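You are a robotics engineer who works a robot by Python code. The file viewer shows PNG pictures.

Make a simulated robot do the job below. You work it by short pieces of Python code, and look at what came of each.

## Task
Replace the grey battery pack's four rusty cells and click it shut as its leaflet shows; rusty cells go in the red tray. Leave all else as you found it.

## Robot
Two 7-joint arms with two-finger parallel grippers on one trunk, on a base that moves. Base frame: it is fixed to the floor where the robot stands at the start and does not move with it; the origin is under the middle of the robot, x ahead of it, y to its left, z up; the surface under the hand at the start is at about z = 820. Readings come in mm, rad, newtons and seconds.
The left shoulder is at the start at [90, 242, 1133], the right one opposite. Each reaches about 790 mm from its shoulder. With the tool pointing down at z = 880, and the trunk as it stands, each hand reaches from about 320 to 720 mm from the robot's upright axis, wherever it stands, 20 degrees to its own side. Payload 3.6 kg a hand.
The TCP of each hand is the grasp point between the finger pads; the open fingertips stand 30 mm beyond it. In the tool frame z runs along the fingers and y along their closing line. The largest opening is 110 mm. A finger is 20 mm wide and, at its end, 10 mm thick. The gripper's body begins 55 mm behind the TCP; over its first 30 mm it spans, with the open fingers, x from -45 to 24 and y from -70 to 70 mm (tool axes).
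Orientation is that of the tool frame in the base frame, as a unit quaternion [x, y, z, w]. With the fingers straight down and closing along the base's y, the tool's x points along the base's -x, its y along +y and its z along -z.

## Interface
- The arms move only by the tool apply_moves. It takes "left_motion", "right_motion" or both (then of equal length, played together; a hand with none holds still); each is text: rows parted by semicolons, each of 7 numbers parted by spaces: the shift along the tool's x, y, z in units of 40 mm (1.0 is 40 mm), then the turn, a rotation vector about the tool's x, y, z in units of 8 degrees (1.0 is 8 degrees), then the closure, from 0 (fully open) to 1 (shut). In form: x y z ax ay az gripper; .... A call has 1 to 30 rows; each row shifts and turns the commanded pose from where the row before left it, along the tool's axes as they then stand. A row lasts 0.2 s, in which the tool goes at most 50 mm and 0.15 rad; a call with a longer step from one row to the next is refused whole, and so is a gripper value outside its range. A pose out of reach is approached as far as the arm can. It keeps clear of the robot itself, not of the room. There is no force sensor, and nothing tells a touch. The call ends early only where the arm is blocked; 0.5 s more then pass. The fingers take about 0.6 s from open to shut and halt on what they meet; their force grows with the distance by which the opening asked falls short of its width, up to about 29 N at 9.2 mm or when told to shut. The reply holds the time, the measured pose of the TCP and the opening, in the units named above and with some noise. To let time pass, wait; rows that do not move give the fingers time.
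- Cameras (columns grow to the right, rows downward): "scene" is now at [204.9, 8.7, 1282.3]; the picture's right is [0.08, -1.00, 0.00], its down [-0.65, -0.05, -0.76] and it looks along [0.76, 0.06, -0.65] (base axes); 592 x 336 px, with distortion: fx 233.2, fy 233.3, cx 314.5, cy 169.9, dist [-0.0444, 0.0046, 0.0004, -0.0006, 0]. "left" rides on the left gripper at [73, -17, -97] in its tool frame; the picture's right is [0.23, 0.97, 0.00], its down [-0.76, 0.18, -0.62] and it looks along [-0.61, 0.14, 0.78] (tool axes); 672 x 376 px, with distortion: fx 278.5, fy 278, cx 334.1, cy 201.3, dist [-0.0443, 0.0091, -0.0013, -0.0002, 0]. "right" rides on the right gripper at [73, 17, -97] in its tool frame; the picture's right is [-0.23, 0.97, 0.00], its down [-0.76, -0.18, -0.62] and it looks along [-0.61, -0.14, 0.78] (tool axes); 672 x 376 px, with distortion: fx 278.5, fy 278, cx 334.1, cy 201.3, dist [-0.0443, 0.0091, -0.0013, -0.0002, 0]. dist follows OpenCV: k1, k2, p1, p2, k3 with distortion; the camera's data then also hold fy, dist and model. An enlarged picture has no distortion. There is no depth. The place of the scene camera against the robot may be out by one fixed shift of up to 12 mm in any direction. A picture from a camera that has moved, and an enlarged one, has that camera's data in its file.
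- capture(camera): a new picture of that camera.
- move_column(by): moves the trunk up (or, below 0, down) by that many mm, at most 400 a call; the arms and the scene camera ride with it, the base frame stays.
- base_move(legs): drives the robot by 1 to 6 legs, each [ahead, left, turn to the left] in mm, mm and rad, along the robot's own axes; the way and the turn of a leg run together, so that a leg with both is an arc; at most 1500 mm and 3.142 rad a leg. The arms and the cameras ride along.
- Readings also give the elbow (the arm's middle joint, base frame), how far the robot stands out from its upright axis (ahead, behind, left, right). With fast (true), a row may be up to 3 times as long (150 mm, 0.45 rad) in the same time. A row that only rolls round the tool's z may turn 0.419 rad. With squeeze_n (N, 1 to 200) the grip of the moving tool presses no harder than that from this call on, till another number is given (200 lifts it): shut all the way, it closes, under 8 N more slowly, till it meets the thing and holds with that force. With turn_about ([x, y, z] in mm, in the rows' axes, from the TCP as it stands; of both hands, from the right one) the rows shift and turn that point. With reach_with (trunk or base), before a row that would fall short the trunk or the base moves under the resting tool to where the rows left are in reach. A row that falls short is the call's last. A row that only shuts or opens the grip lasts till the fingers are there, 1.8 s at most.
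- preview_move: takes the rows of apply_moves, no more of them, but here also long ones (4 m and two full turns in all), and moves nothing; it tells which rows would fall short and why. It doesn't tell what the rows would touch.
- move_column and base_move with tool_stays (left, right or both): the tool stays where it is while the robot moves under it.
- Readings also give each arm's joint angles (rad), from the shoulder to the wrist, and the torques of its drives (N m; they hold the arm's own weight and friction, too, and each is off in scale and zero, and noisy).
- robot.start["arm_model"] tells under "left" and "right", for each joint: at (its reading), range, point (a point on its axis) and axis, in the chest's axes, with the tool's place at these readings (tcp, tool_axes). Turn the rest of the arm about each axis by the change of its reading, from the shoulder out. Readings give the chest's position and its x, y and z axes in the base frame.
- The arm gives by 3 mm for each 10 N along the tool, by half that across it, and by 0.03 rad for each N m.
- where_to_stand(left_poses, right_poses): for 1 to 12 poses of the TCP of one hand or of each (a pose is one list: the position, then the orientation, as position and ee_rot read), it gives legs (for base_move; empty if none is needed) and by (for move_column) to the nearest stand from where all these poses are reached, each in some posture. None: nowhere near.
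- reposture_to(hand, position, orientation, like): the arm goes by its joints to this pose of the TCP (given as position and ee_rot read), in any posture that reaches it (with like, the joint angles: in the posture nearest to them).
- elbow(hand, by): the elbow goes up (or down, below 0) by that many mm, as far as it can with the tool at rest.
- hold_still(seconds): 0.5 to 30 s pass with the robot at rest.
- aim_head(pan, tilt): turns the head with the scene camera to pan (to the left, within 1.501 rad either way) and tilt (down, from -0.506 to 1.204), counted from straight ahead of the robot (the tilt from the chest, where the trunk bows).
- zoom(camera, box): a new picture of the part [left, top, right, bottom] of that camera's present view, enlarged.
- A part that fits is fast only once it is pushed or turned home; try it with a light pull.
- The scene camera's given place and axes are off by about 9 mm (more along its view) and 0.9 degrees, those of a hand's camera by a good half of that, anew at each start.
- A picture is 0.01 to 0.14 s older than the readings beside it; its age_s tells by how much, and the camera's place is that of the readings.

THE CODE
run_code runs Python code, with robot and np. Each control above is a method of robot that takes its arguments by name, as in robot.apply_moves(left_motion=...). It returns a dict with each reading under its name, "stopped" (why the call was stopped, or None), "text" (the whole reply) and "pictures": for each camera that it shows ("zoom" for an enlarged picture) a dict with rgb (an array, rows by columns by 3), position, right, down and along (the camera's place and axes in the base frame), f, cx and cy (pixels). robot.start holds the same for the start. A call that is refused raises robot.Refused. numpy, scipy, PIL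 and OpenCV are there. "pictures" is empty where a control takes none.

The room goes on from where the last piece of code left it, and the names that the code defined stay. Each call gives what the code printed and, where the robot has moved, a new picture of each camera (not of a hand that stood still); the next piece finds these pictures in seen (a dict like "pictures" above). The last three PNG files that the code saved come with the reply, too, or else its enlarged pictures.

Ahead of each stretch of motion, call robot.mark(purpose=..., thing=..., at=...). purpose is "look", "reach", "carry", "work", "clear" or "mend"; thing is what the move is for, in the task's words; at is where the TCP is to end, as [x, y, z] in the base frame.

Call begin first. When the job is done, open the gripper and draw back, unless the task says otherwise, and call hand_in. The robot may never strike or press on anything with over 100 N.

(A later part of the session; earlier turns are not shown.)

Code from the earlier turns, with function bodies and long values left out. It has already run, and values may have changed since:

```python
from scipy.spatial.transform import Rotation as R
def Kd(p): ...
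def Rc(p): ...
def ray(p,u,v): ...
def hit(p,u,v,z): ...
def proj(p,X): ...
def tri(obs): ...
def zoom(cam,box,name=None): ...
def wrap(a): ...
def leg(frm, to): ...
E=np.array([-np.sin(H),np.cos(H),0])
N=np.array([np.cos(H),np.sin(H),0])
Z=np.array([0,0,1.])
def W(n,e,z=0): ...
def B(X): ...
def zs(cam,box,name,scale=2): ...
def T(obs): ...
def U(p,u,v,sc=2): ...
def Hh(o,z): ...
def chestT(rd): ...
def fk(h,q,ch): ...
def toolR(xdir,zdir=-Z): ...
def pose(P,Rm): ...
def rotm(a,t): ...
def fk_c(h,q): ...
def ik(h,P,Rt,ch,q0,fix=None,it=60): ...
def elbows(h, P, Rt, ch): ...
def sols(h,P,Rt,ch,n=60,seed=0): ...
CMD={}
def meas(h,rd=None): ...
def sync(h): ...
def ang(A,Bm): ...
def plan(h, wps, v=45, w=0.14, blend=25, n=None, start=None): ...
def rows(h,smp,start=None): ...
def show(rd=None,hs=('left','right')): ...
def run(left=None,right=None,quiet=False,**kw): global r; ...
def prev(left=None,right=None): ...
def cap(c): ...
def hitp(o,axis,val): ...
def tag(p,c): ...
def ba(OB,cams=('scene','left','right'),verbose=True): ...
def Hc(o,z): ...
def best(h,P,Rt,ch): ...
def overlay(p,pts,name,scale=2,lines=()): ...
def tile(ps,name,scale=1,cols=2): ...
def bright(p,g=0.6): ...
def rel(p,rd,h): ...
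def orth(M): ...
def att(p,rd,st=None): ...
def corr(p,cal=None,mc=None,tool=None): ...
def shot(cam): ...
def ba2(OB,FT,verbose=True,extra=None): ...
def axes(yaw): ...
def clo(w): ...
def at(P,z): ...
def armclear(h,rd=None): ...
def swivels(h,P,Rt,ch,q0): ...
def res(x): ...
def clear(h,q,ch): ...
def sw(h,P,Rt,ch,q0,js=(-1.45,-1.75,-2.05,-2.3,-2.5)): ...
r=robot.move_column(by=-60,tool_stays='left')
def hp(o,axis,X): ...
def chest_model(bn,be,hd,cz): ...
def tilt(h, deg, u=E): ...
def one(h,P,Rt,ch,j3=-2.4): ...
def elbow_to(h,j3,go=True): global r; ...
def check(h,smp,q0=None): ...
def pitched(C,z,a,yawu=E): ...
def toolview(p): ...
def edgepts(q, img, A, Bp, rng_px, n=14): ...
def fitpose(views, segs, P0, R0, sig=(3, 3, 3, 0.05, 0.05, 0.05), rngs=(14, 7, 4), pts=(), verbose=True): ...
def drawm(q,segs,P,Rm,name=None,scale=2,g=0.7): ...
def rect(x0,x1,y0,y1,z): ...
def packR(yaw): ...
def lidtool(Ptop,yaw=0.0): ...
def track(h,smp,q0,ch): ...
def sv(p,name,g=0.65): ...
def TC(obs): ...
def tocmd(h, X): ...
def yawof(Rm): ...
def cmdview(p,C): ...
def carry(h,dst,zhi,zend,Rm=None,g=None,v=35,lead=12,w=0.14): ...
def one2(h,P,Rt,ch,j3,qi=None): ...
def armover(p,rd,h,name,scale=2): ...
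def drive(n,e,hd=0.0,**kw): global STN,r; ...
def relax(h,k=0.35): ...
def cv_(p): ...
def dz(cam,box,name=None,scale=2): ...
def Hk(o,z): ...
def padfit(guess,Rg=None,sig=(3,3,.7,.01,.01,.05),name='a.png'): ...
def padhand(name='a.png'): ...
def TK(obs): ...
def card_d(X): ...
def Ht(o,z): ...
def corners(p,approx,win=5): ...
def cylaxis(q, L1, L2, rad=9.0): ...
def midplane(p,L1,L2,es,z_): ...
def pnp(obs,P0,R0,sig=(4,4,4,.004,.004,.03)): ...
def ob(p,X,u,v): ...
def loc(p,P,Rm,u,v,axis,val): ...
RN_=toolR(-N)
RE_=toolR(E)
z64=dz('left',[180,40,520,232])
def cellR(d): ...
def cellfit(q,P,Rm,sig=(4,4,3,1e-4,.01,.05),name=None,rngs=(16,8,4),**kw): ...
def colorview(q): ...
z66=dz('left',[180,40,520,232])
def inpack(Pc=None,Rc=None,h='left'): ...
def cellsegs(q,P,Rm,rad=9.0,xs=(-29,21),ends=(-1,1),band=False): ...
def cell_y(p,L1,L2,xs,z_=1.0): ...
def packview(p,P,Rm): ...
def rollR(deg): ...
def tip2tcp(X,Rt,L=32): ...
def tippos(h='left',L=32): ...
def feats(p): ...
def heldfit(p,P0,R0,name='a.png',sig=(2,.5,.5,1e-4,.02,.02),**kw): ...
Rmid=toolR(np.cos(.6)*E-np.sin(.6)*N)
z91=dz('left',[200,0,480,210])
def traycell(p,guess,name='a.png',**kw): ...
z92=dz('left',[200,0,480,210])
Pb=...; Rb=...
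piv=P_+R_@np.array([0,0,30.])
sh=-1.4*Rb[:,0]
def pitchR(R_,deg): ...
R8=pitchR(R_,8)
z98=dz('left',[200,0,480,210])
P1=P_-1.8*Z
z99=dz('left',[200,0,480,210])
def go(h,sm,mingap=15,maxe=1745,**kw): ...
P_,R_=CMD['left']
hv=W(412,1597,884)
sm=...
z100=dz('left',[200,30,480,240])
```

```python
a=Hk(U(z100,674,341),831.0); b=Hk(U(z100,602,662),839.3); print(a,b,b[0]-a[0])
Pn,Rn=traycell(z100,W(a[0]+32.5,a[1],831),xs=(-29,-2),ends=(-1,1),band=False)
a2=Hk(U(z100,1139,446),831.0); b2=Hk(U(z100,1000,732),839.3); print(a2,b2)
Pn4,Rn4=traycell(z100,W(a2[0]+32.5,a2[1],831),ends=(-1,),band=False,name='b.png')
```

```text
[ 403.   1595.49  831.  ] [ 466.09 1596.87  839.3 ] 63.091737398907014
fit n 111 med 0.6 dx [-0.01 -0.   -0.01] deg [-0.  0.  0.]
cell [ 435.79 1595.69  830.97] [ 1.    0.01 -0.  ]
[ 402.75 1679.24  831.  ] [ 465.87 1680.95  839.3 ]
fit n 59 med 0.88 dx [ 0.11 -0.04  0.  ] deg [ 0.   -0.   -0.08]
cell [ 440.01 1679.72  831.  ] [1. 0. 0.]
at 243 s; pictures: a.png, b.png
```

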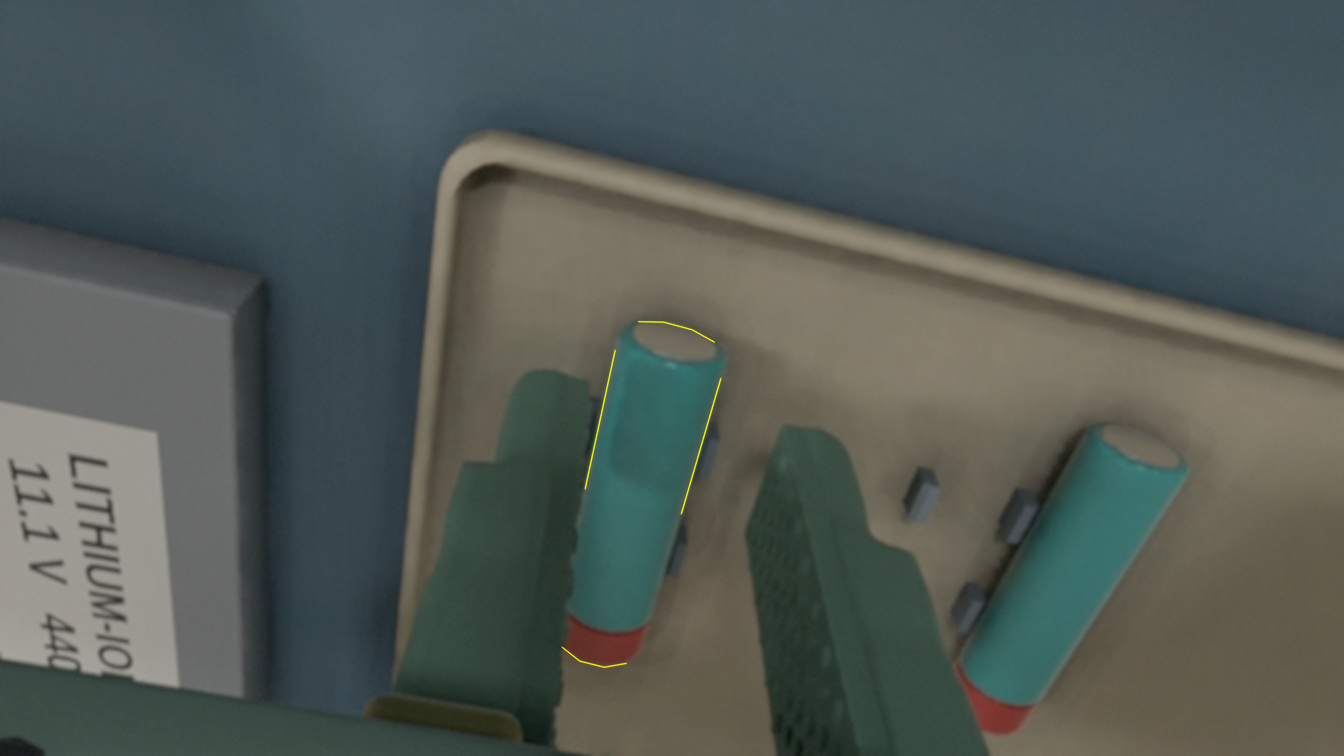

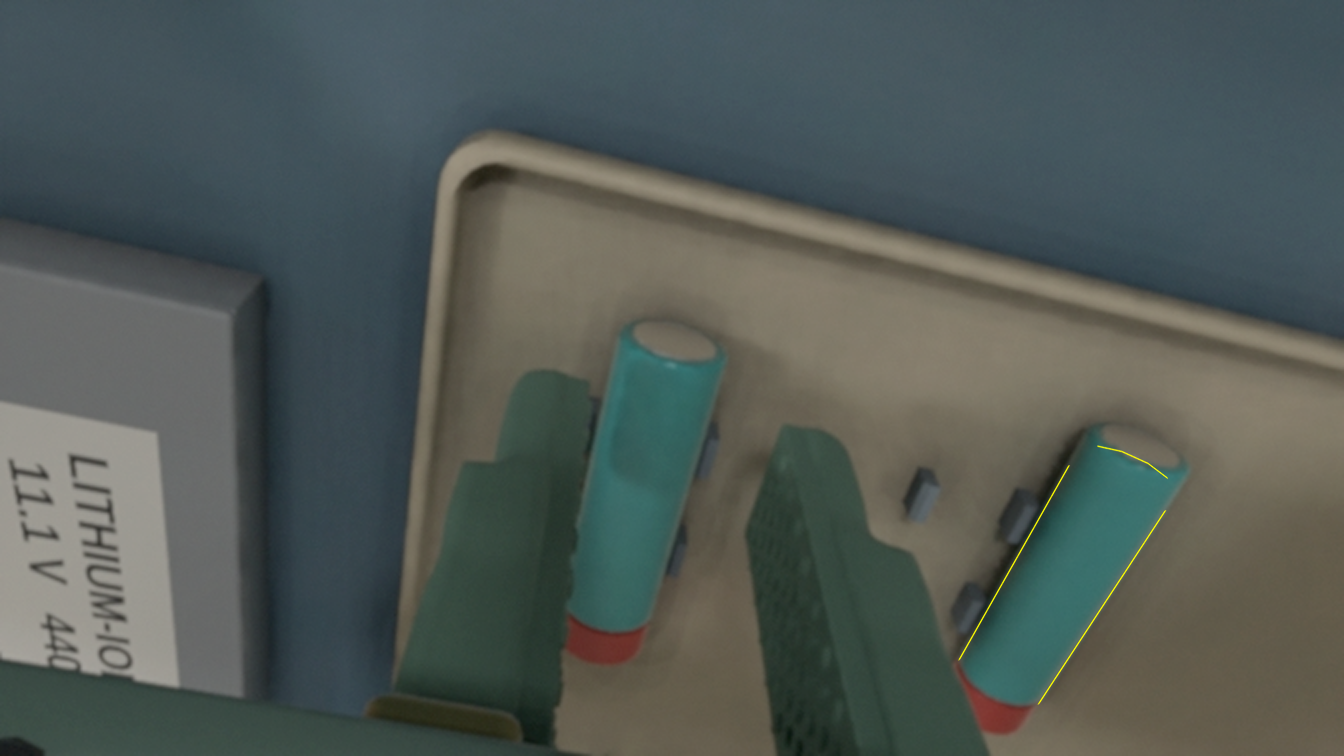

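```python
gp=W(411.4,1595.5,860.0); Rg=toolR(-Rn[:,0])
run(left=plan('left',[(at(gp,872),Rg),(gp,Rg)],v=10,blend=3)+[(gp,Rg,clo(28)),(gp,Rg,1.0)],squeeze_n=22)
z101=dz('left',[200,30,480,240]); sv(z101,'b.png')
if 16.5<r['left_gripper_width']<18.5:
    RPE=toolR(Rb[:,0]); dst=tip2tcp((96.6,-17.3,1),RPE)
    robot.mark(purpose='carry',thing='new cell into the left-back slot',at=list(map(float,dst)))
    Rh_=toolR(np.cos(.8)*E-np.sin(.8)*N)
    sm=plan('left',[(at(gp,885),),(W(440,1595,925),),(W(560,1550,925),Rh_),(at(dst,915)+8*E,RPE),(at(dst,882),RPE)],v=36,blend=22)
    go('left',sm)
    z102=dz('left',[200,30,480,240]); sv(z102,'a.png')
```

```text
t 244.1 stopped None base [  39.45 1182.77] 0.0 chest [ 121.07 1186.37 1103.3 ]
  left [ 410.78 1595.3   860.3 ] err [-0.62 -0.2   0.3 ] 0.006 w 24.9 el [ 162.72 1739.03 1092.4 ] q [ 2.33  1.6  -2.26  2.21  2.   -1.74  1.18] tq [ 5.09 -5.62  7.31  0.78 -0.01 -0.02 -0.1 ]
at 244 s; pictures: scene, left, b.png
```

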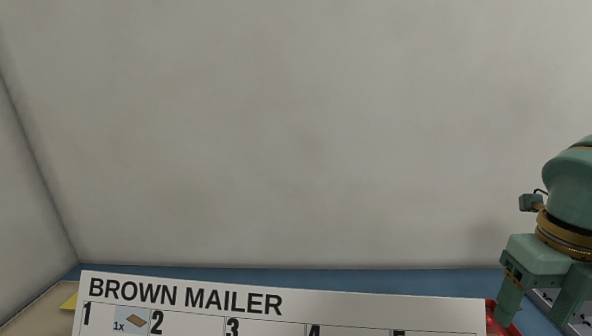

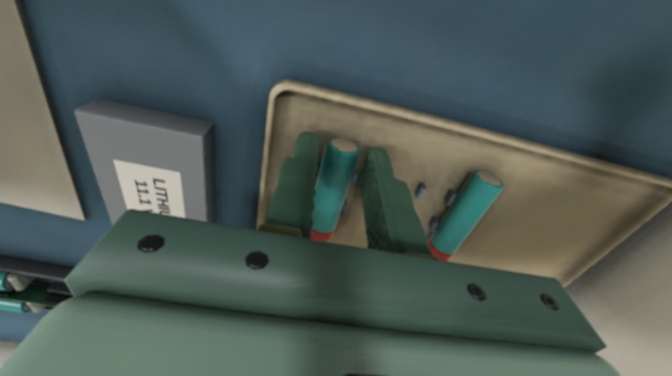

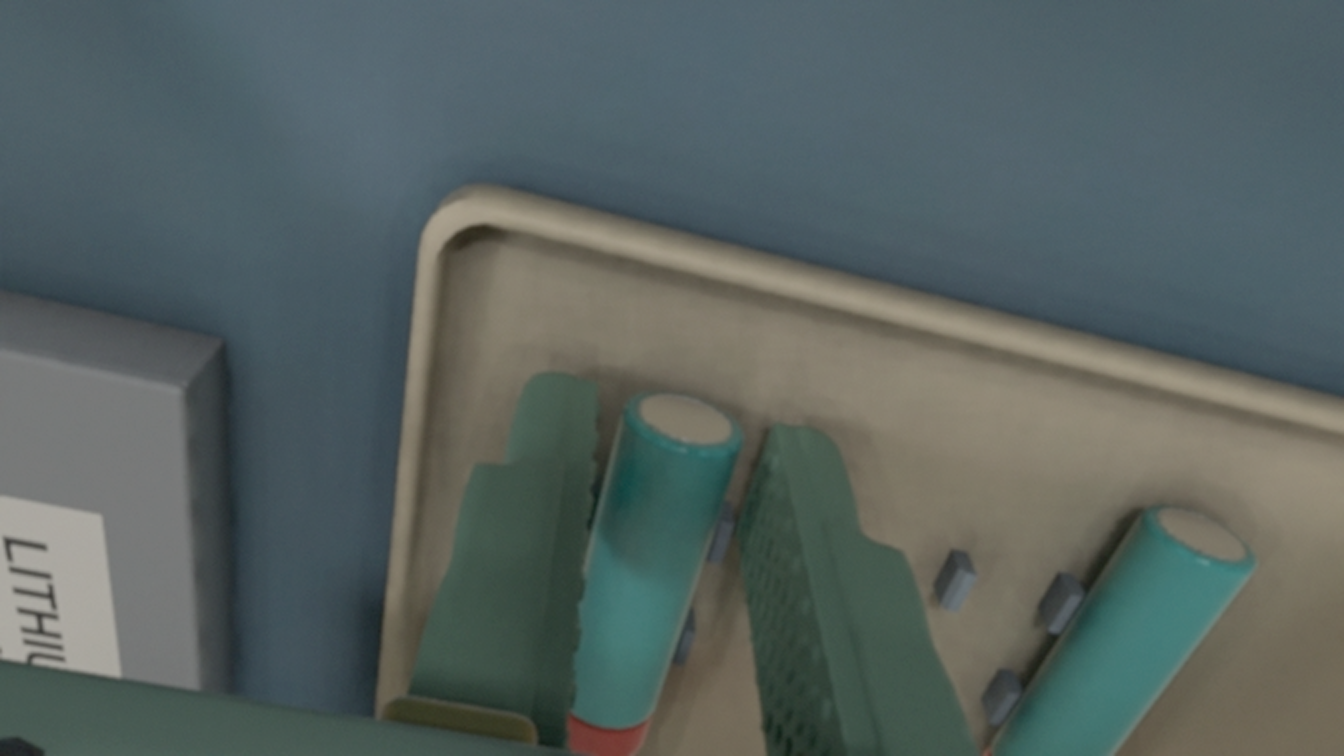

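```python
print(TK([U(z100,923,484),U(z101,960,567)]), )
X,e_=TK([U(z100,918,517),U(z101,953,608)]); print(B(X),e_)
X,e_=TK([U(z100,928,486),U(z101,964,571)]); print(B(X),e_)
for z_ in (826,828,830): print(z_,Hk(U(z101,964,571),z_),Hk(U(z101,953,608),z_),Hk(U(z101,727,520),z_))
print(Ht(U(z101,685,420),29.5))
X,e_=TK([U(z91,523,207),U(z92,513,226)]); print(B(X),e_)
X,e_=TK([U(z64,60,25),U(z66,48,76)]); print(B(X),e_)
```

```text
(array([1664.58,  339.64,  829.27]), [0.1, 0.1])
[ 421.75 1643.99  837.97] [0.3, 0.3]
[ 418.98 1646.44  830.94] [0.3, 0.3]
826 [ 422.13 1649.    826.  ] [ 429.83 1650.55  826.  ] [ 421.94 1607.48  826.  ]
828 [ 420.93 1647.89  828.  ] [ 428.51 1649.42  828.  ] [ 420.75 1606.99  828.  ]
830 [ 419.73 1646.78  830.  ] [ 427.2  1648.28  830.  ] [ 419.55 1606.51  830.  ]
[ 7.11  0.11 29.5 ]
[ 508.98 1607.19  826.11] [0.2, 0.2]
[ 452.18 1631.4   844.1 ] [0.9, 0.9]
at 244 s; pictures: none, as the robot has not moved
```

```python
P_,R_=CMD['left']; gp=at(P_,862.0)-0.8*N
robot.mark(purpose='mend',thing='new cell',at=list(map(float,gp)))
run(left=[(P_,R_,clo(29)),(gp,R_,clo(29)),(gp,R_,clo(29)),(gp,R_,1.0)],squeeze_n=22)
z101b=dz('left',[200,30,480,240]); sv(z101b,'b.png')
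def carry_left(y,label):
    global dst
    gp=CMD['left'][0]; RPE=toolR(Rb[:,0]); dst=tip2tcp((97.5,y,1),RPE)
    robot.mark(purpose='carry',thing=label,at=list(map(float,dst)))
    Rh_=toolR(np.cos(.8)*E-np.sin(.8)*N); e0=B(gp)[1]
    sm=plan('left',[(at(gp,885),),(W(440,e0-3,925),),(W(555,1550+(e0-1595)*.3,925),Rh_),(at(dst,915)+8*E,RPE),(at(dst,882),RPE)],v=36,blend=22)
    go('left',sm)
if 17.0<r['left_gripper_width']<18.5 and meas('left',r)[0][2]<862.6:
    carry_left(-17.3,'new cell into the left-back slot')
    z102=dz('left',[200,30,480,240]); sv(z102,'a.png')
```

```text
t 246.0 stopped None base [  39.45 1182.77] 0.0 chest [ 121.21 1186.41 1103.3 ]
  left [ 411.41 1594.99  862.1 ] err [ 0.81 -0.51  0.1 ] 0.006 w 17.1 el [ 162.72 1739.03 1092.4 ] q [ 2.33  1.6  -2.25  2.21  2.   -1.75  1.18] tq [ 5.17 -4.93  7.59  1.45  0.06 -0.08 -0.09]
rows 16 gap 67 elbow e 1741
t 249.8 stopped None base [  39.45 1182.77] 0.0 chest [ 121.3  1186.37 1103.3 ]
  left [ 617.46 1431.71  883.7 ] err [ 0.15 -0.29  1.7 ] 0.009 w 17.1 el [ 390.31 1611.32 1117.4 ] q [ 1.9   0.72 -1.8   1.51  2.16 -1.7  -0.29] tq [15.66  0.29  8.37  0.17  0.09  0.01 -0.09]
clear 67
at 250 s; pictures: scene, left, b.png, a.png
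```

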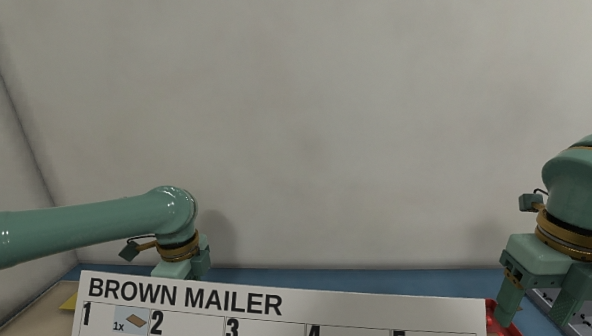

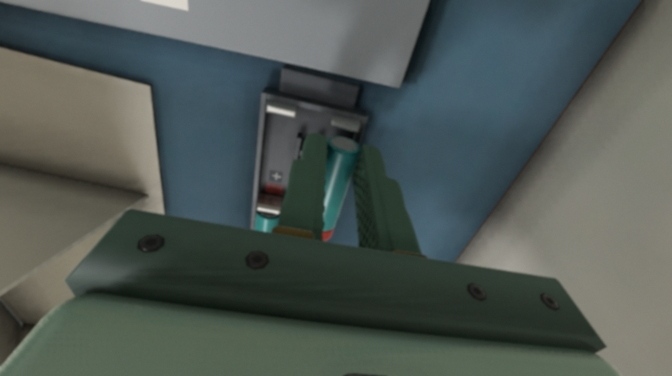

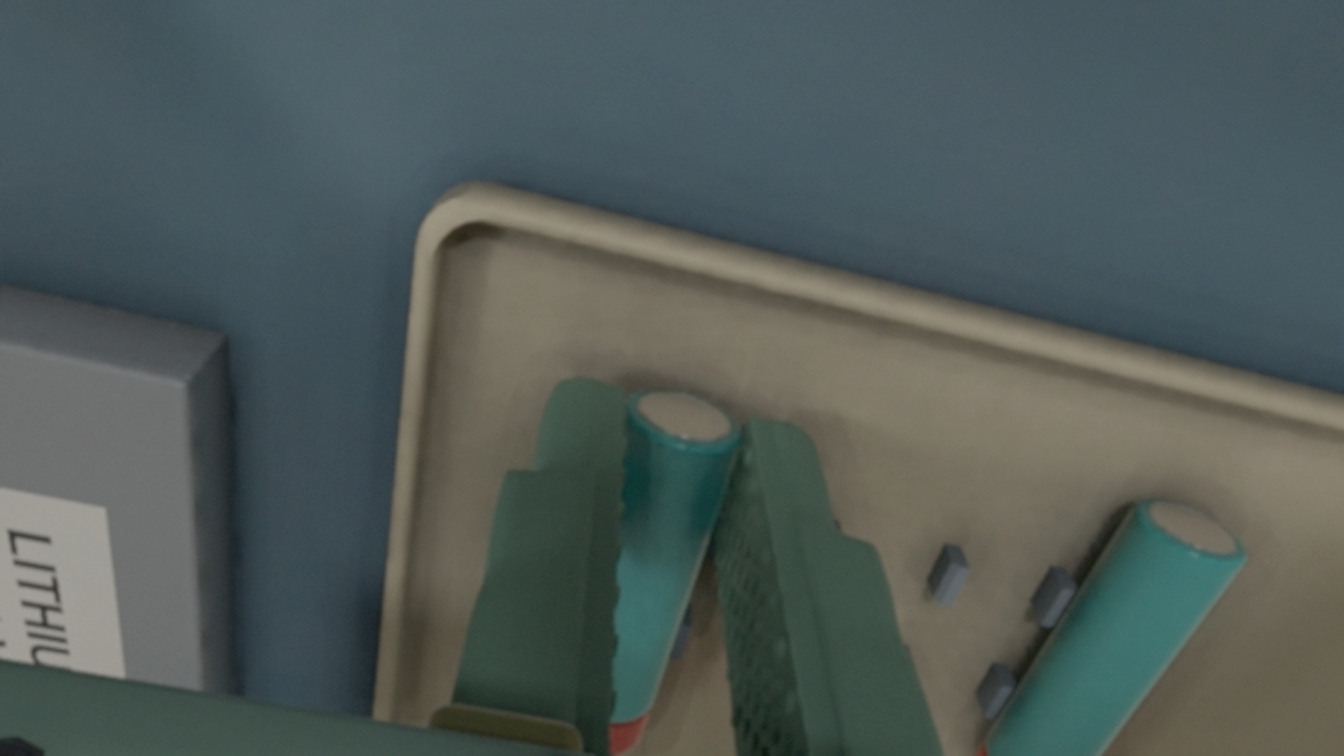

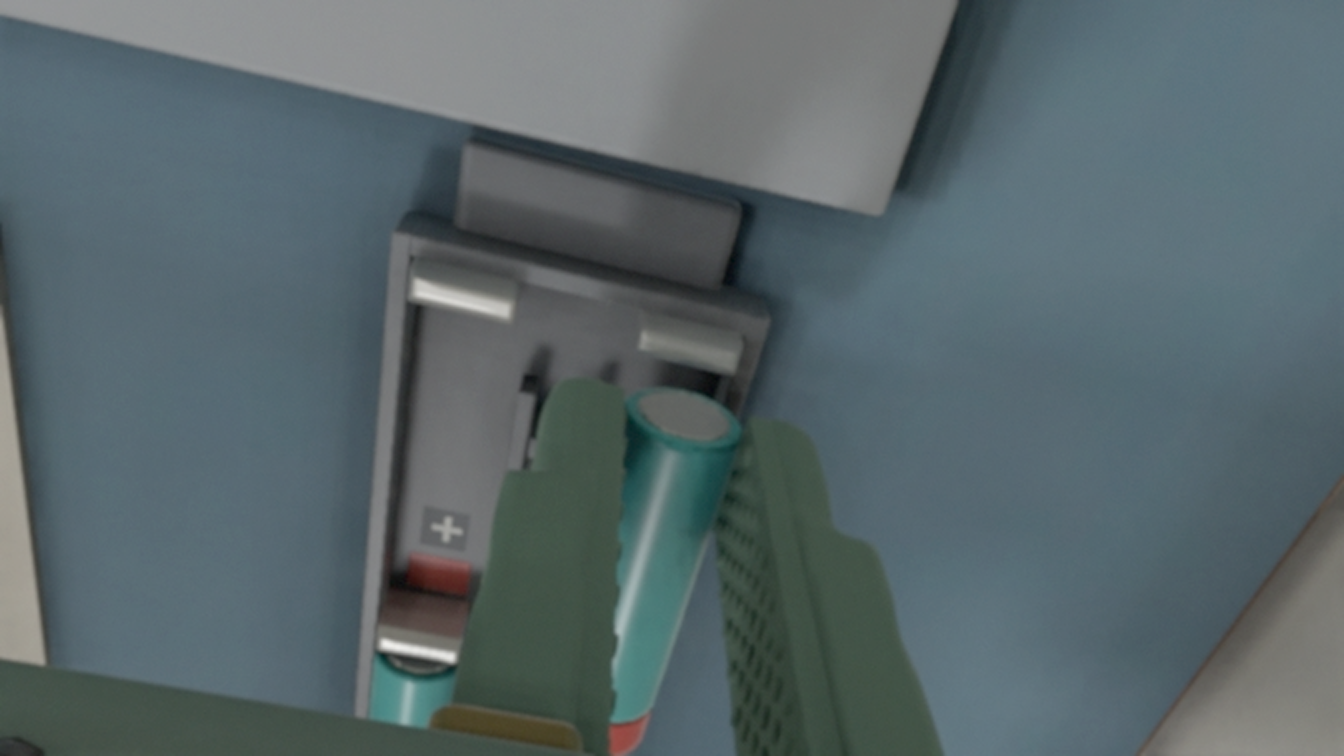

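```python
Pb,Rb=pnp([ob(z102,(108.4,25.2,5),414,288),ob(z102,(108.4,10.3,5),512,308),ob(z102,(108.4,-10.3,5),642,338),ob(z102,(108.4,-25.2,5),738,357),ob(z102,(113.9,29.7,0),393,234),ob(z102,(113.9,-29.7,0),770,319),ob(z102,(56.5,17.1,-9),446,528),ob(z102,(36.2,25.2,5),380,644),ob(z102,(36.2,10.3,5),456,658)],Pb,Rb,sig=(4,4,4,.004,.004,.015))
print('tips',tippos())
for z_ in (30,30.8,31.6): print(z_,Ht(U(z102,684,417),z_),Ht(U(z102,622,722),z_-9.1))
z103=dz('left',[300,110,390,180]); sv(z103,'a.png')
print(Hk(U(z101b,684,416),831),B(z101b['cmd'][0]))
```

```text
pnp [ 597.81 1334.74  830.29] yaw 1.26 tilt [0.14 0.02] res [-0.3 -1.4 -0.2 -0.1  0.5  0.  -1.6  1.1 -0.1 -1.3 -0.1  0.9  0.   0.   0.7  0.2  0.9  0. ]
tips [ 97.62 -17.43  19.89]
30 [ 7.3  -0.07 30.  ] [-46.23   2.65  20.9 ]
30.8 [ 6.92  0.05 30.8 ] [-47.    2.8  21.7]
31.6 [ 6.53  0.18 31.6 ] [-47.77   2.95  22.5 ]
[ 403.63 1595.48  831.  ] [ 410.6 1595.5  862. ]
at 250 s; pictures: a.png
```

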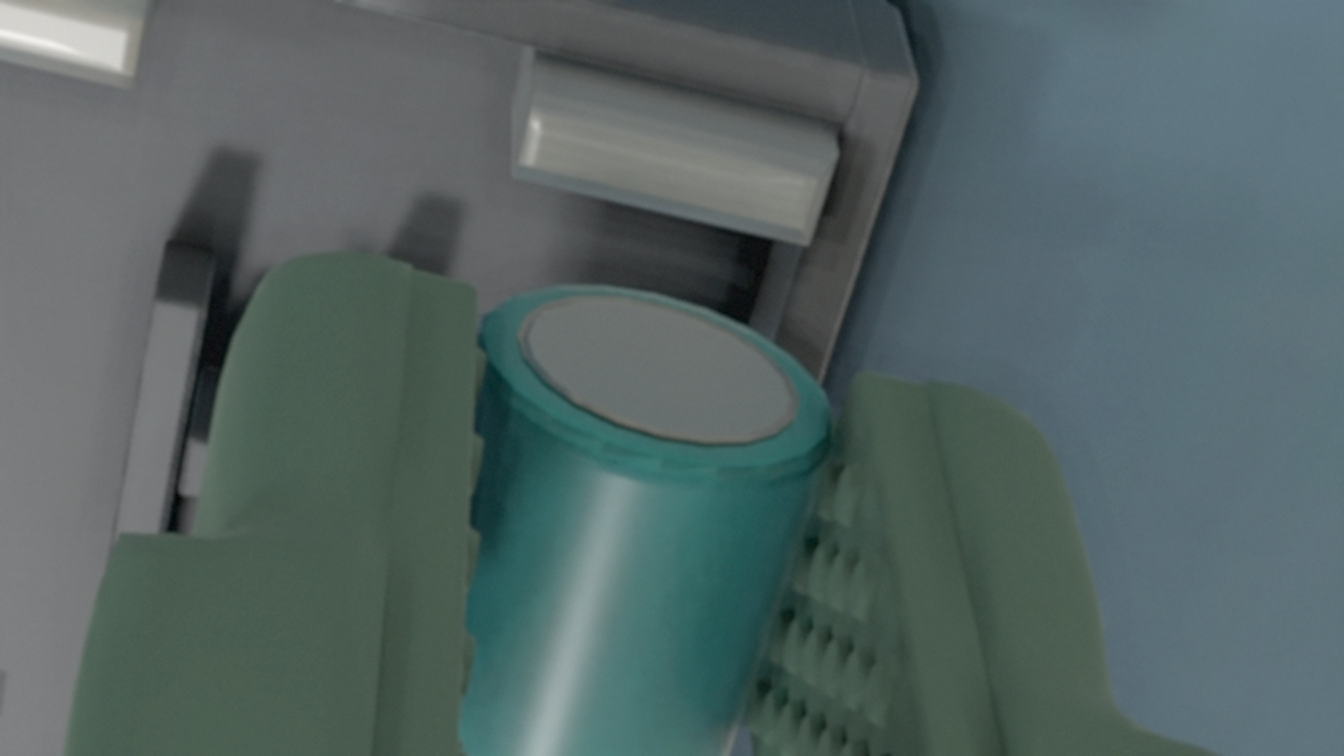

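```python
def insert_left(xnear,y,bias=0.6):
    R1=toolR(Rb[:,0]); Rp_=pitchR(R1,-2.5); x=104.8+bias-xnear
    w=[(tip2tcp((x+.3,y,15),Rp_),Rp_),(tip2tcp((x+.3,y,9),Rp_),Rp_),(tip2tcp((x,y,1.0),R1),R1)]
    sm=[(w[0][0],w[0][1],1.0)]+plan('left',w[1:],v=4,blend=1,start=w[0])
    go('left',sm)
insert_left(6.7,-17.3)
z104=dz('left',[200,30,480,240]); sv(z104,'a.png')
```

```text
rows 6 gap 64 elbow e 1611
t 251.0 stopped None base [  39.45 1182.77] 0.0 chest [ 119.3  1185.23 1104.1 ]
  left [ 617.36 1432.2   872.1 ] err [ 0.09 -0.83  8.99] 0.006 w 17.0 el [ 393.79 1608.86 1110.1 ] q [ 1.87  0.72 -1.79  1.51  2.13 -1.67 -0.3 ] tq [ 7.02  0.12  2.51  0.57 -0.2   0.04 -0.08]
clear 66
at 251 s; pictures: scene, left, a.png
```

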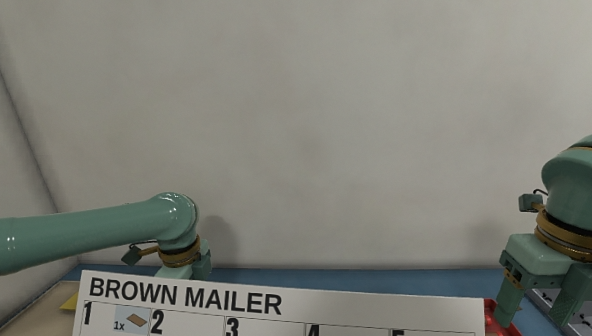

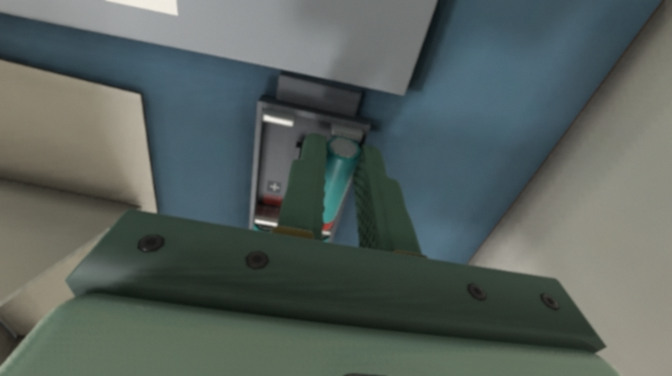

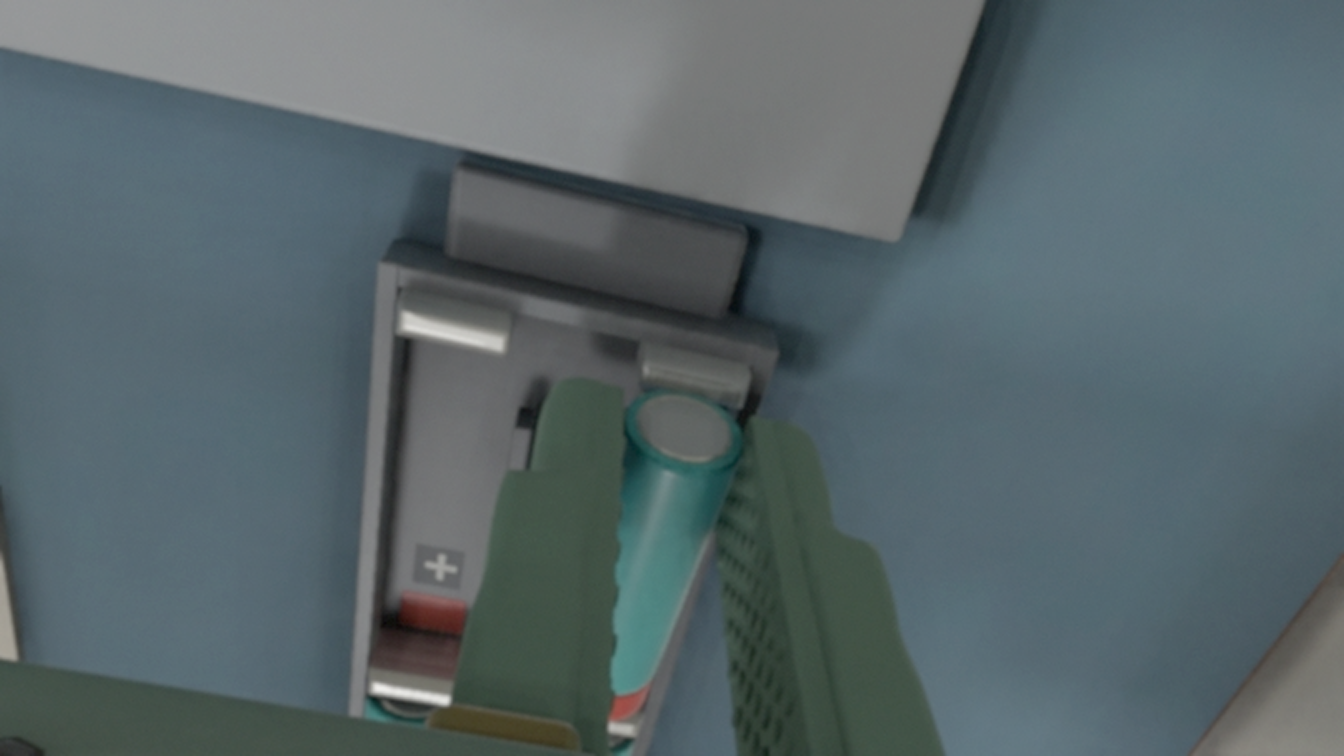

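```python
P104,R104=pnp([ob(z104,(108.4,25.2,5),401,321),ob(z104,(108.4,10.3,5),505,342),ob(z104,(108.4,-10.3,5),643,370),ob(z104,(108.4,-25.2,5),745,389),ob(z104,(113.9,29.7,0),379,262),ob(z104,(113.9,-29.7,0),779,351),ob(z104,(56.5,17.1,-9),440,567),ob(z104,(36.2,25.2,5),371,688),ob(z104,(36.2,10.3,5),451,701)],Pb-8*Z,Rb,sig=(4,4,4,.004,.004,.015))
P_,R_=CMD['left']; print('tips',R104.T@(P_+32*R_[:,2]-P104))
z105=dz('left',[300,110,390,180]); sv(z105,'a.png'); z106=dz('left',[280,185,360,250]); sv(z106,'b.png')
```

```text
pnp [ 598.92 1335.35  823.18] yaw 0.86 tilt [0.11 0.13] res [-0.3 -1.2  0.  -0.3  0.9  0.8 -1.3  1.9 -0.4 -0.2 -0.   0.2 -0.2 -0.7  0.8  0.   0.9  0.2]
tips [ 97.91 -16.91   8.36]
at 251 s; pictures: a.png, b.png
```

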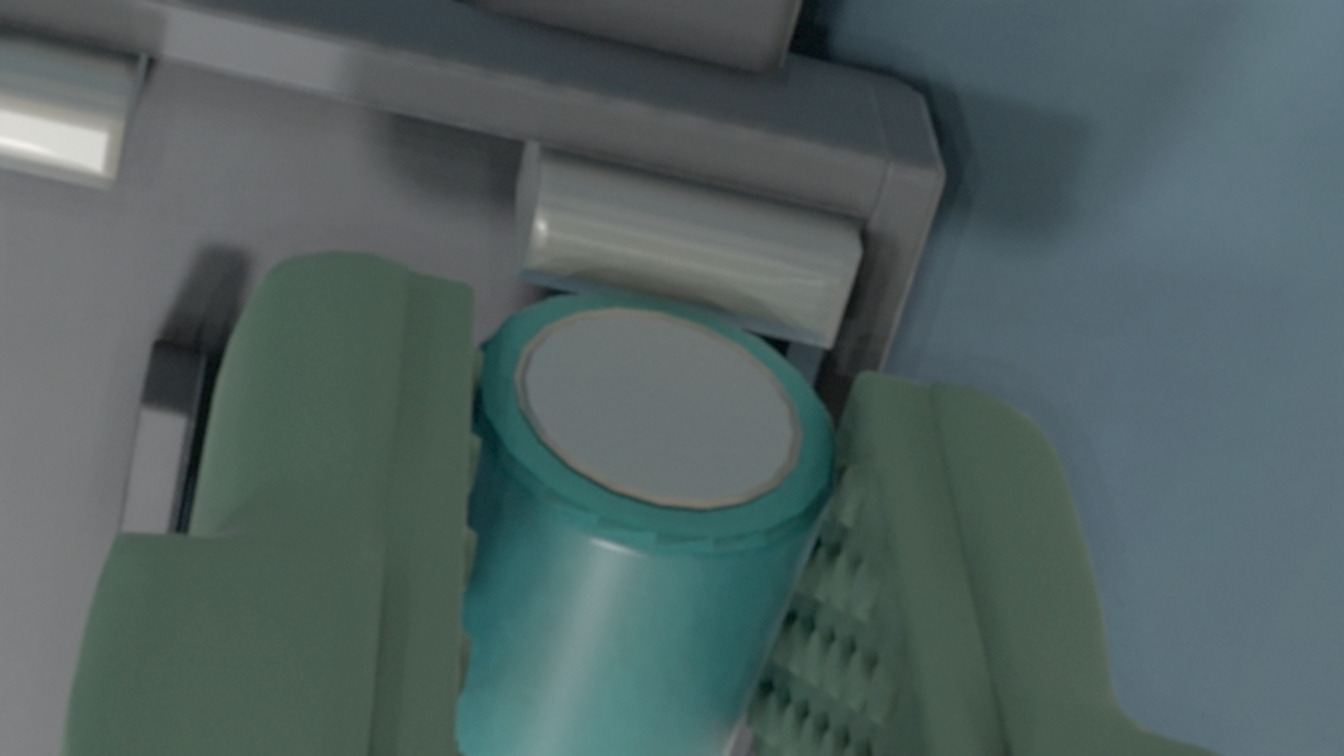

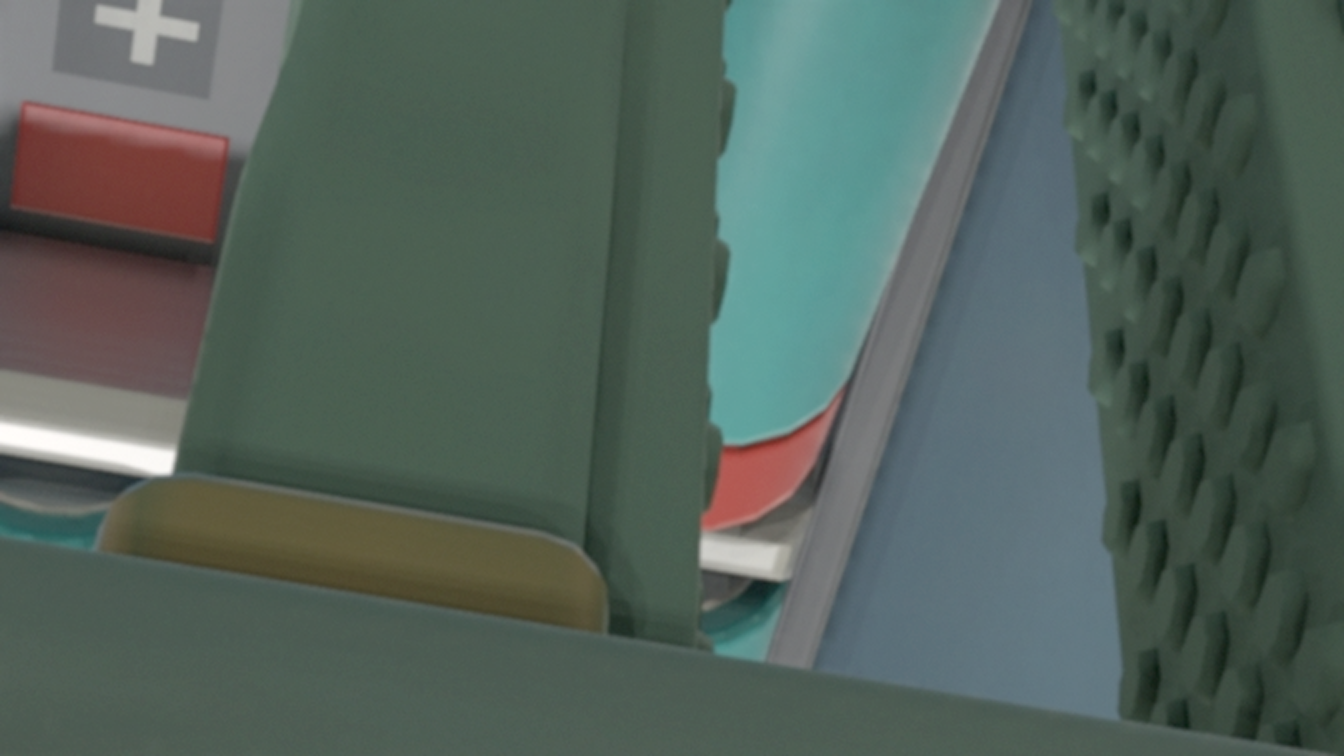

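```python
P_,R_=CMD['left']
robot.mark(purpose='mend',thing='new cell caught on its contact',at=list(map(float,P_)))
P1=P_+8.0*Z; pv=np.array([7,0,28.]); piv=P1+R_@pv-1.4*Rb[:,0]
sm=[(P_+5*Z,R_,1.0),(P1,R_,1.0)]
for f in (.5,1.0):
    Rt=pitchR(R_,7*f); sm.append((piv-Rt@pv,Rt,1.0))
go('left',sm)
z107=dz('left',[200,30,480,240]); sv(z107,'a.png'); z108=dz('left',[300,110,390,180]); sv(z108,'b.png')
```

```text
rows 4 gap 68 elbow e 1623
t 252.2 stopped None base [  39.45 1182.77] 0.0 chest [ 123.   1186.44 1104.2 ]
  left [ 616.88 1434.43  872.7 ] err [-0.44 -0.67  0.94] 0.001 w 17.4 el [ 383.06 1626.16 1100.  ] q [ 1.84  0.78 -1.73  1.5   2.18 -1.62 -0.4 ] tq [14.7   0.24  8.49  0.11  0.2   0.11 -0.15]
clear 83
at 252 s; pictures: scene, left, a.png, b.png
```

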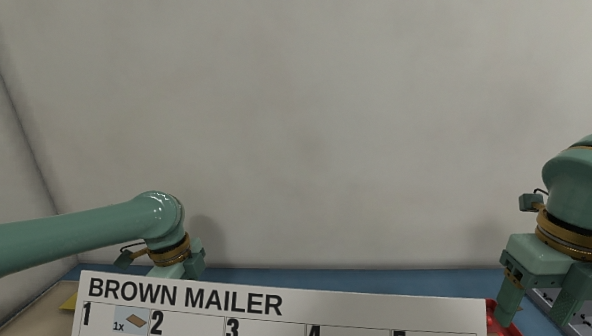

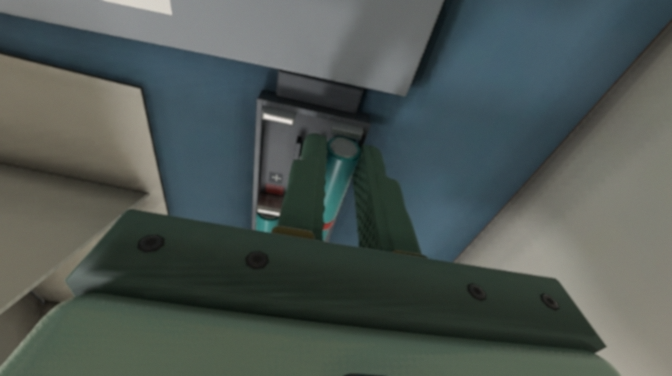

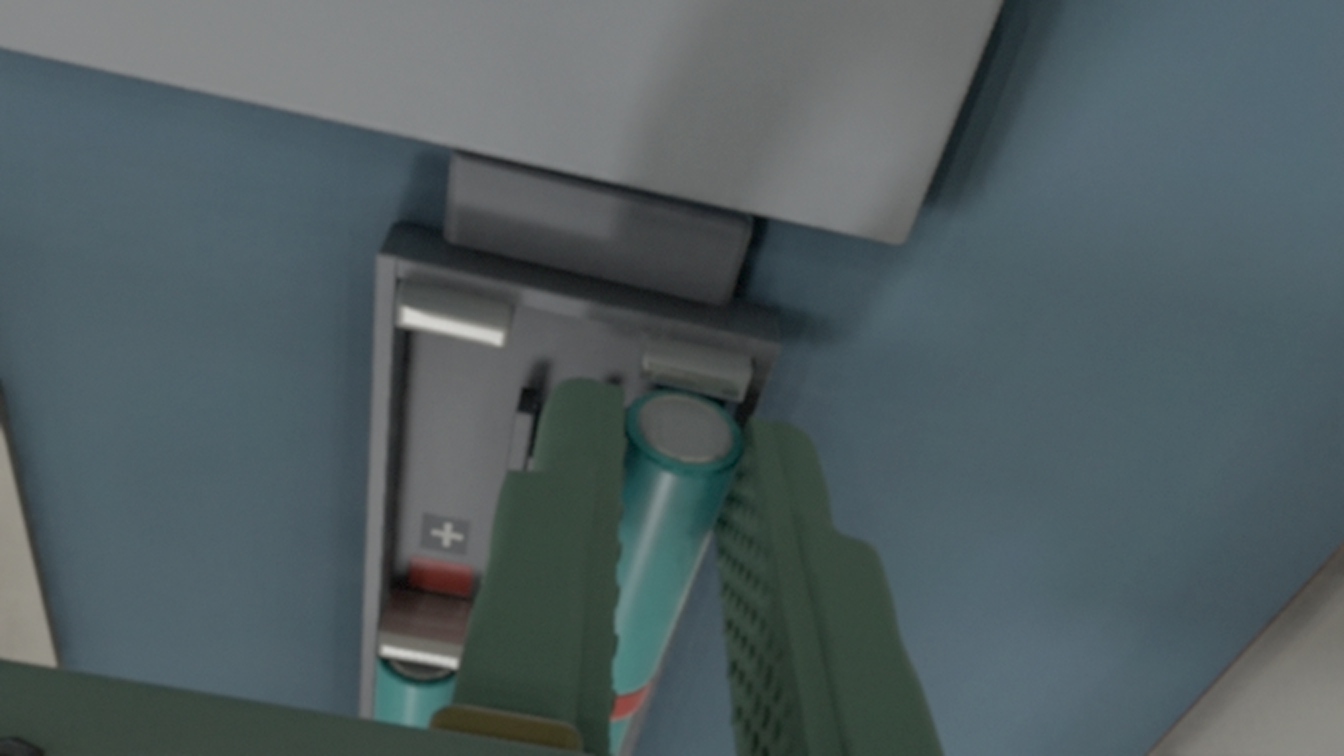

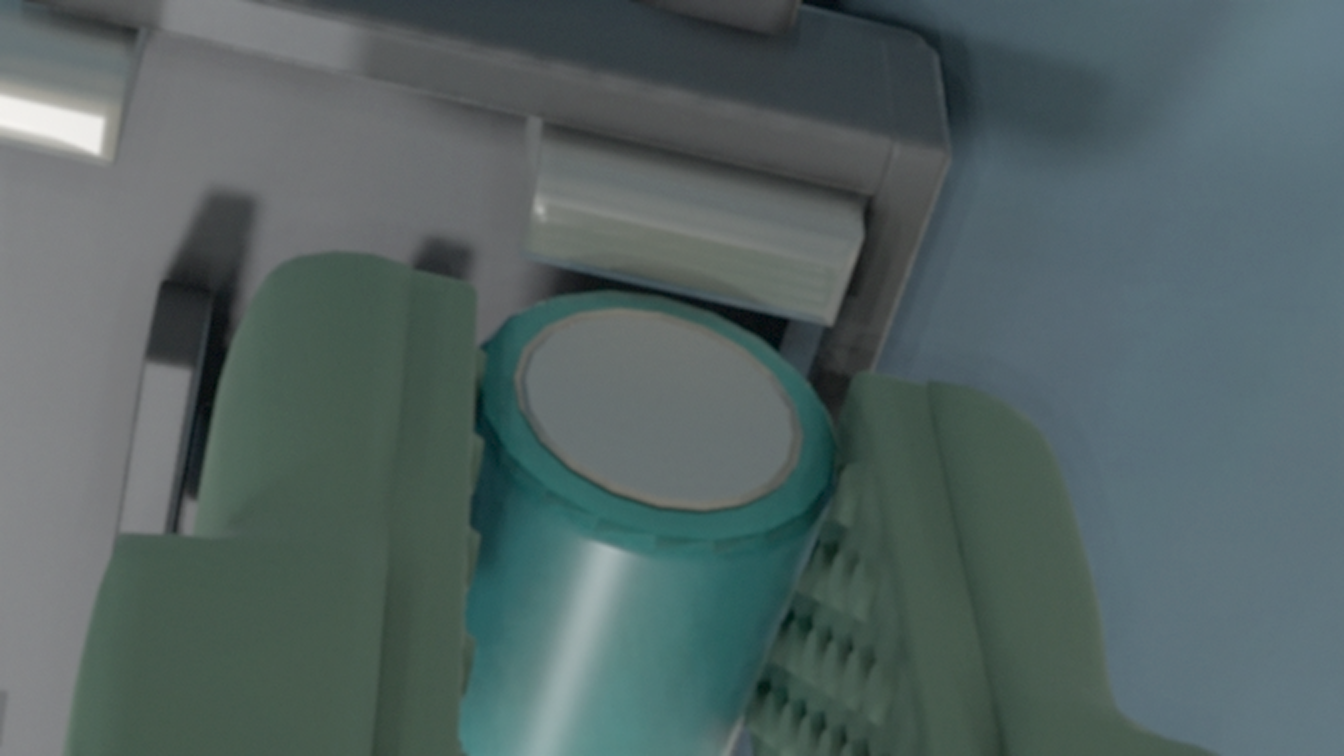

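```python
P107,R107=pnp([ob(z107,(108.4,25.2,5),401,314),ob(z107,(108.4,10.3,5),503,334),ob(z107,(108.4,-10.3,5),646,362),ob(z107,(108.4,-25.2,5),745,382),ob(z107,(113.9,29.7,0),377,256),ob(z107,(113.9,-29.7,0),781,345),ob(z107,(56.5,17.1,-9),446,534),ob(z107,(36.2,25.2,5),383,651),ob(z107,(36.2,10.3,5),459,664)],Pb,Rb,sig=(4,4,4,.004,.004,.015))
lo=np.array([7.8,0,37.])
for zz,P,Rm in ((z104,P104,R104),(z107,P107,R107)):
    P_,R_=zz['cmd']; print('low edge',Rm.T@(P_+R_@lo-P),'tips',Rm.T@(P_+32*R_[:,2]-P))
P_,R_=CMD['left']
robot.mark(purpose='carry',thing='new cell into the left-back slot',at=list(map(float,P_-6*Z)))
go('left',plan('left',[(P_-5*Z,)],v=2.6))
z109=dz('left',[200,30,480,240]); sv(z109,'a.png'); z110=dz('left',[300,110,390,180]); sv(z110,'b.png')
```

```text
pnp [ 598.84 1333.83  830.41] yaw 0.81 tilt [0.15 0.07] res [-0.4 -0.9  1.   0.6 -0.4  1.8 -1.   2.4  0.  -1.7  0.2 -0.7  0.1 -0.3  0.   0.1  0.8  0.1]
low edge [105.74 -16.96   3.4 ] tips [ 97.91 -16.91   8.36]
low edge [104.73 -17.09   4.04] tips [ 97.58 -17.04   9.92]
rows 2 gap 83 elbow e 1626
t 252.9 stopped None base [  39.45 1182.77] 0.0 chest [ 123.22 1186.22 1104.2 ]
  left [ 618.14 1434.27  868.9 ] err [ 0.82 -0.83  2.14] 0.002 w 17.4 el [ 385.05 1623.86 1098.2 ] q [ 1.82  0.78 -1.73  1.5   2.17 -1.61 -0.41] tq [15.13  1.32  8.1   0.25 -0.2  -0.1  -0.09]
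clear 83
at 253 s; pictures: scene, left, a.png, b.png
```

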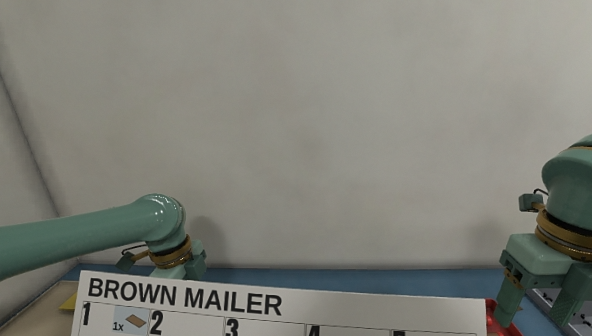

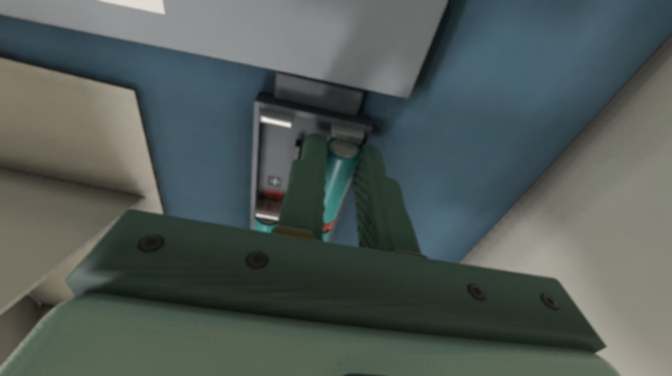

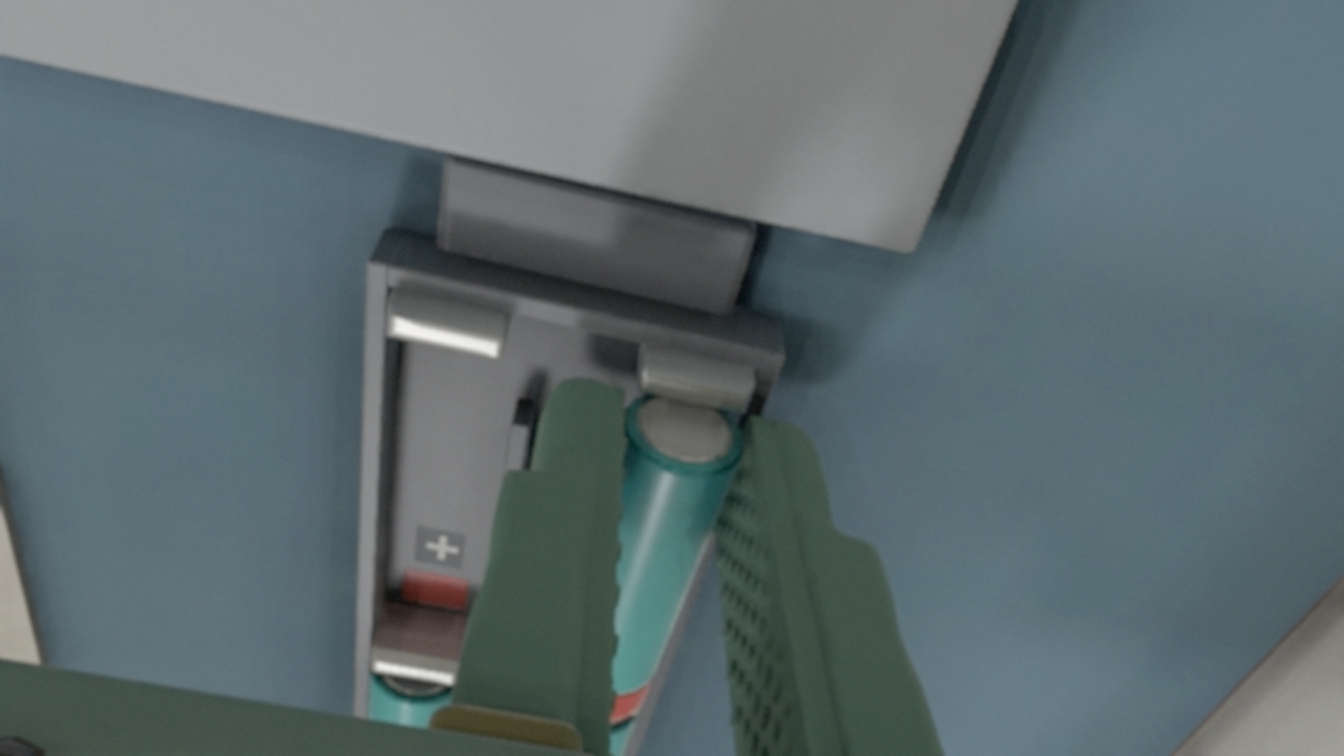

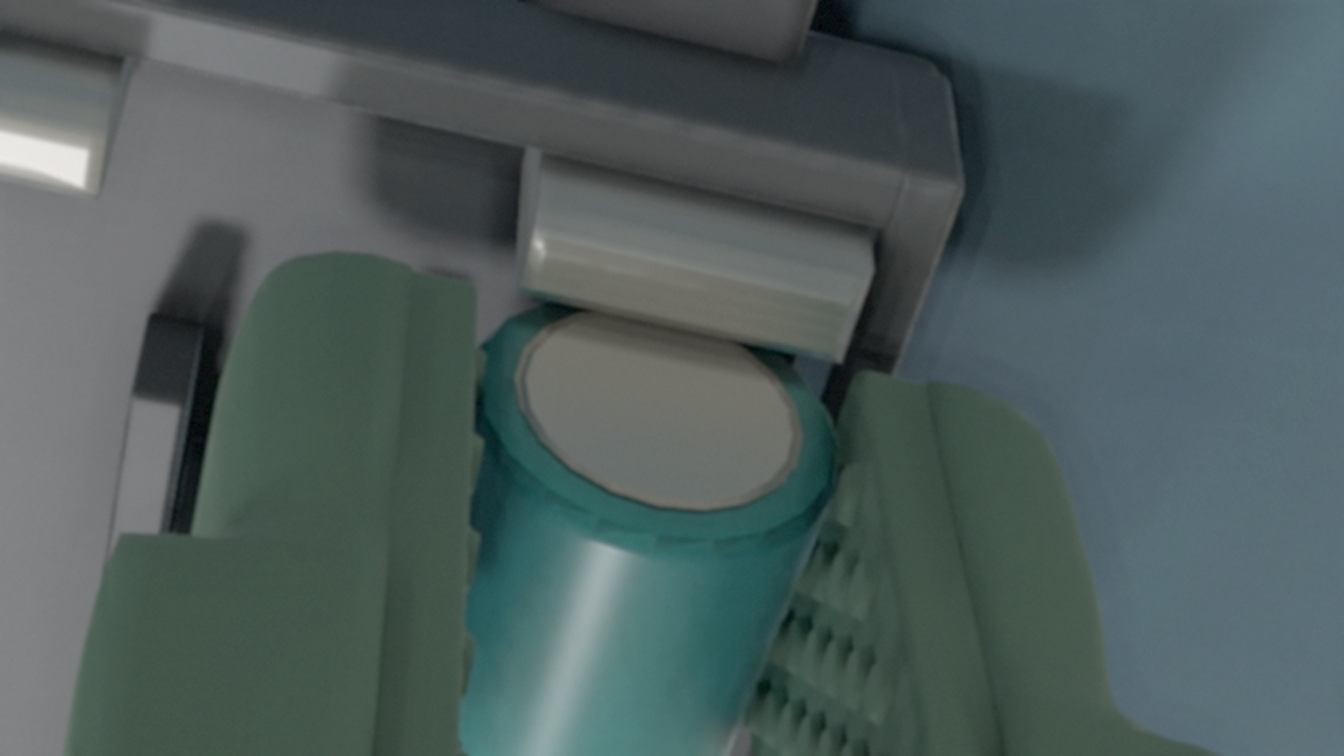

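```python
P_,R_=CMD['left']; P1=P_-3.6*Z
run(left=[(P_-2*Z,R_,1.0),(P1,R_,1.0),(P1,R_,1.0),(P1,R_,clo(22.5))])
robot.mark(purpose='clear',thing='new cell in the left-back slot',at=list(map(float,P1+24*Z)))
run(left=[(P1+5*Z,R_,clo(22.5)),(P1+24*Z,R_,clo(24))])
z111=dz('left',[200,30,480,240]); sv(z111,'a.png')
```

```text
t 254.0 stopped None base [  39.45 1182.77] 0.0 chest [ 123.   1186.21 1104.2 ]
  left [ 617.14 1435.64  864.  ] err [-0.18  0.54  0.84] 0.001 w 22.5 el [ 383.26 1624.06 1097.  ] q [ 1.81  0.78 -1.73  1.5   2.16 -1.6  -0.41] tq [15.28 -0.32  8.19  0.24  0.15  0.02 -0.07]
t 255.0 stopped None base [  39.45 1182.77] 0.0 chest [ 123.04 1186.3  1104.2 ]
  left [ 619.07 1434.82  886.1 ] err [ 1.75 -0.28 -1.06] 0.001 w 24.2 el [ 382.5  1627.54 1106.3 ] q [ 1.86  0.78 -1.72  1.5   2.2  -1.65 -0.39] tq [14.53 -0.4   8.38  0.01  0.18  0.04 -0.12]
at 255 s; pictures: scene, left, a.png
```

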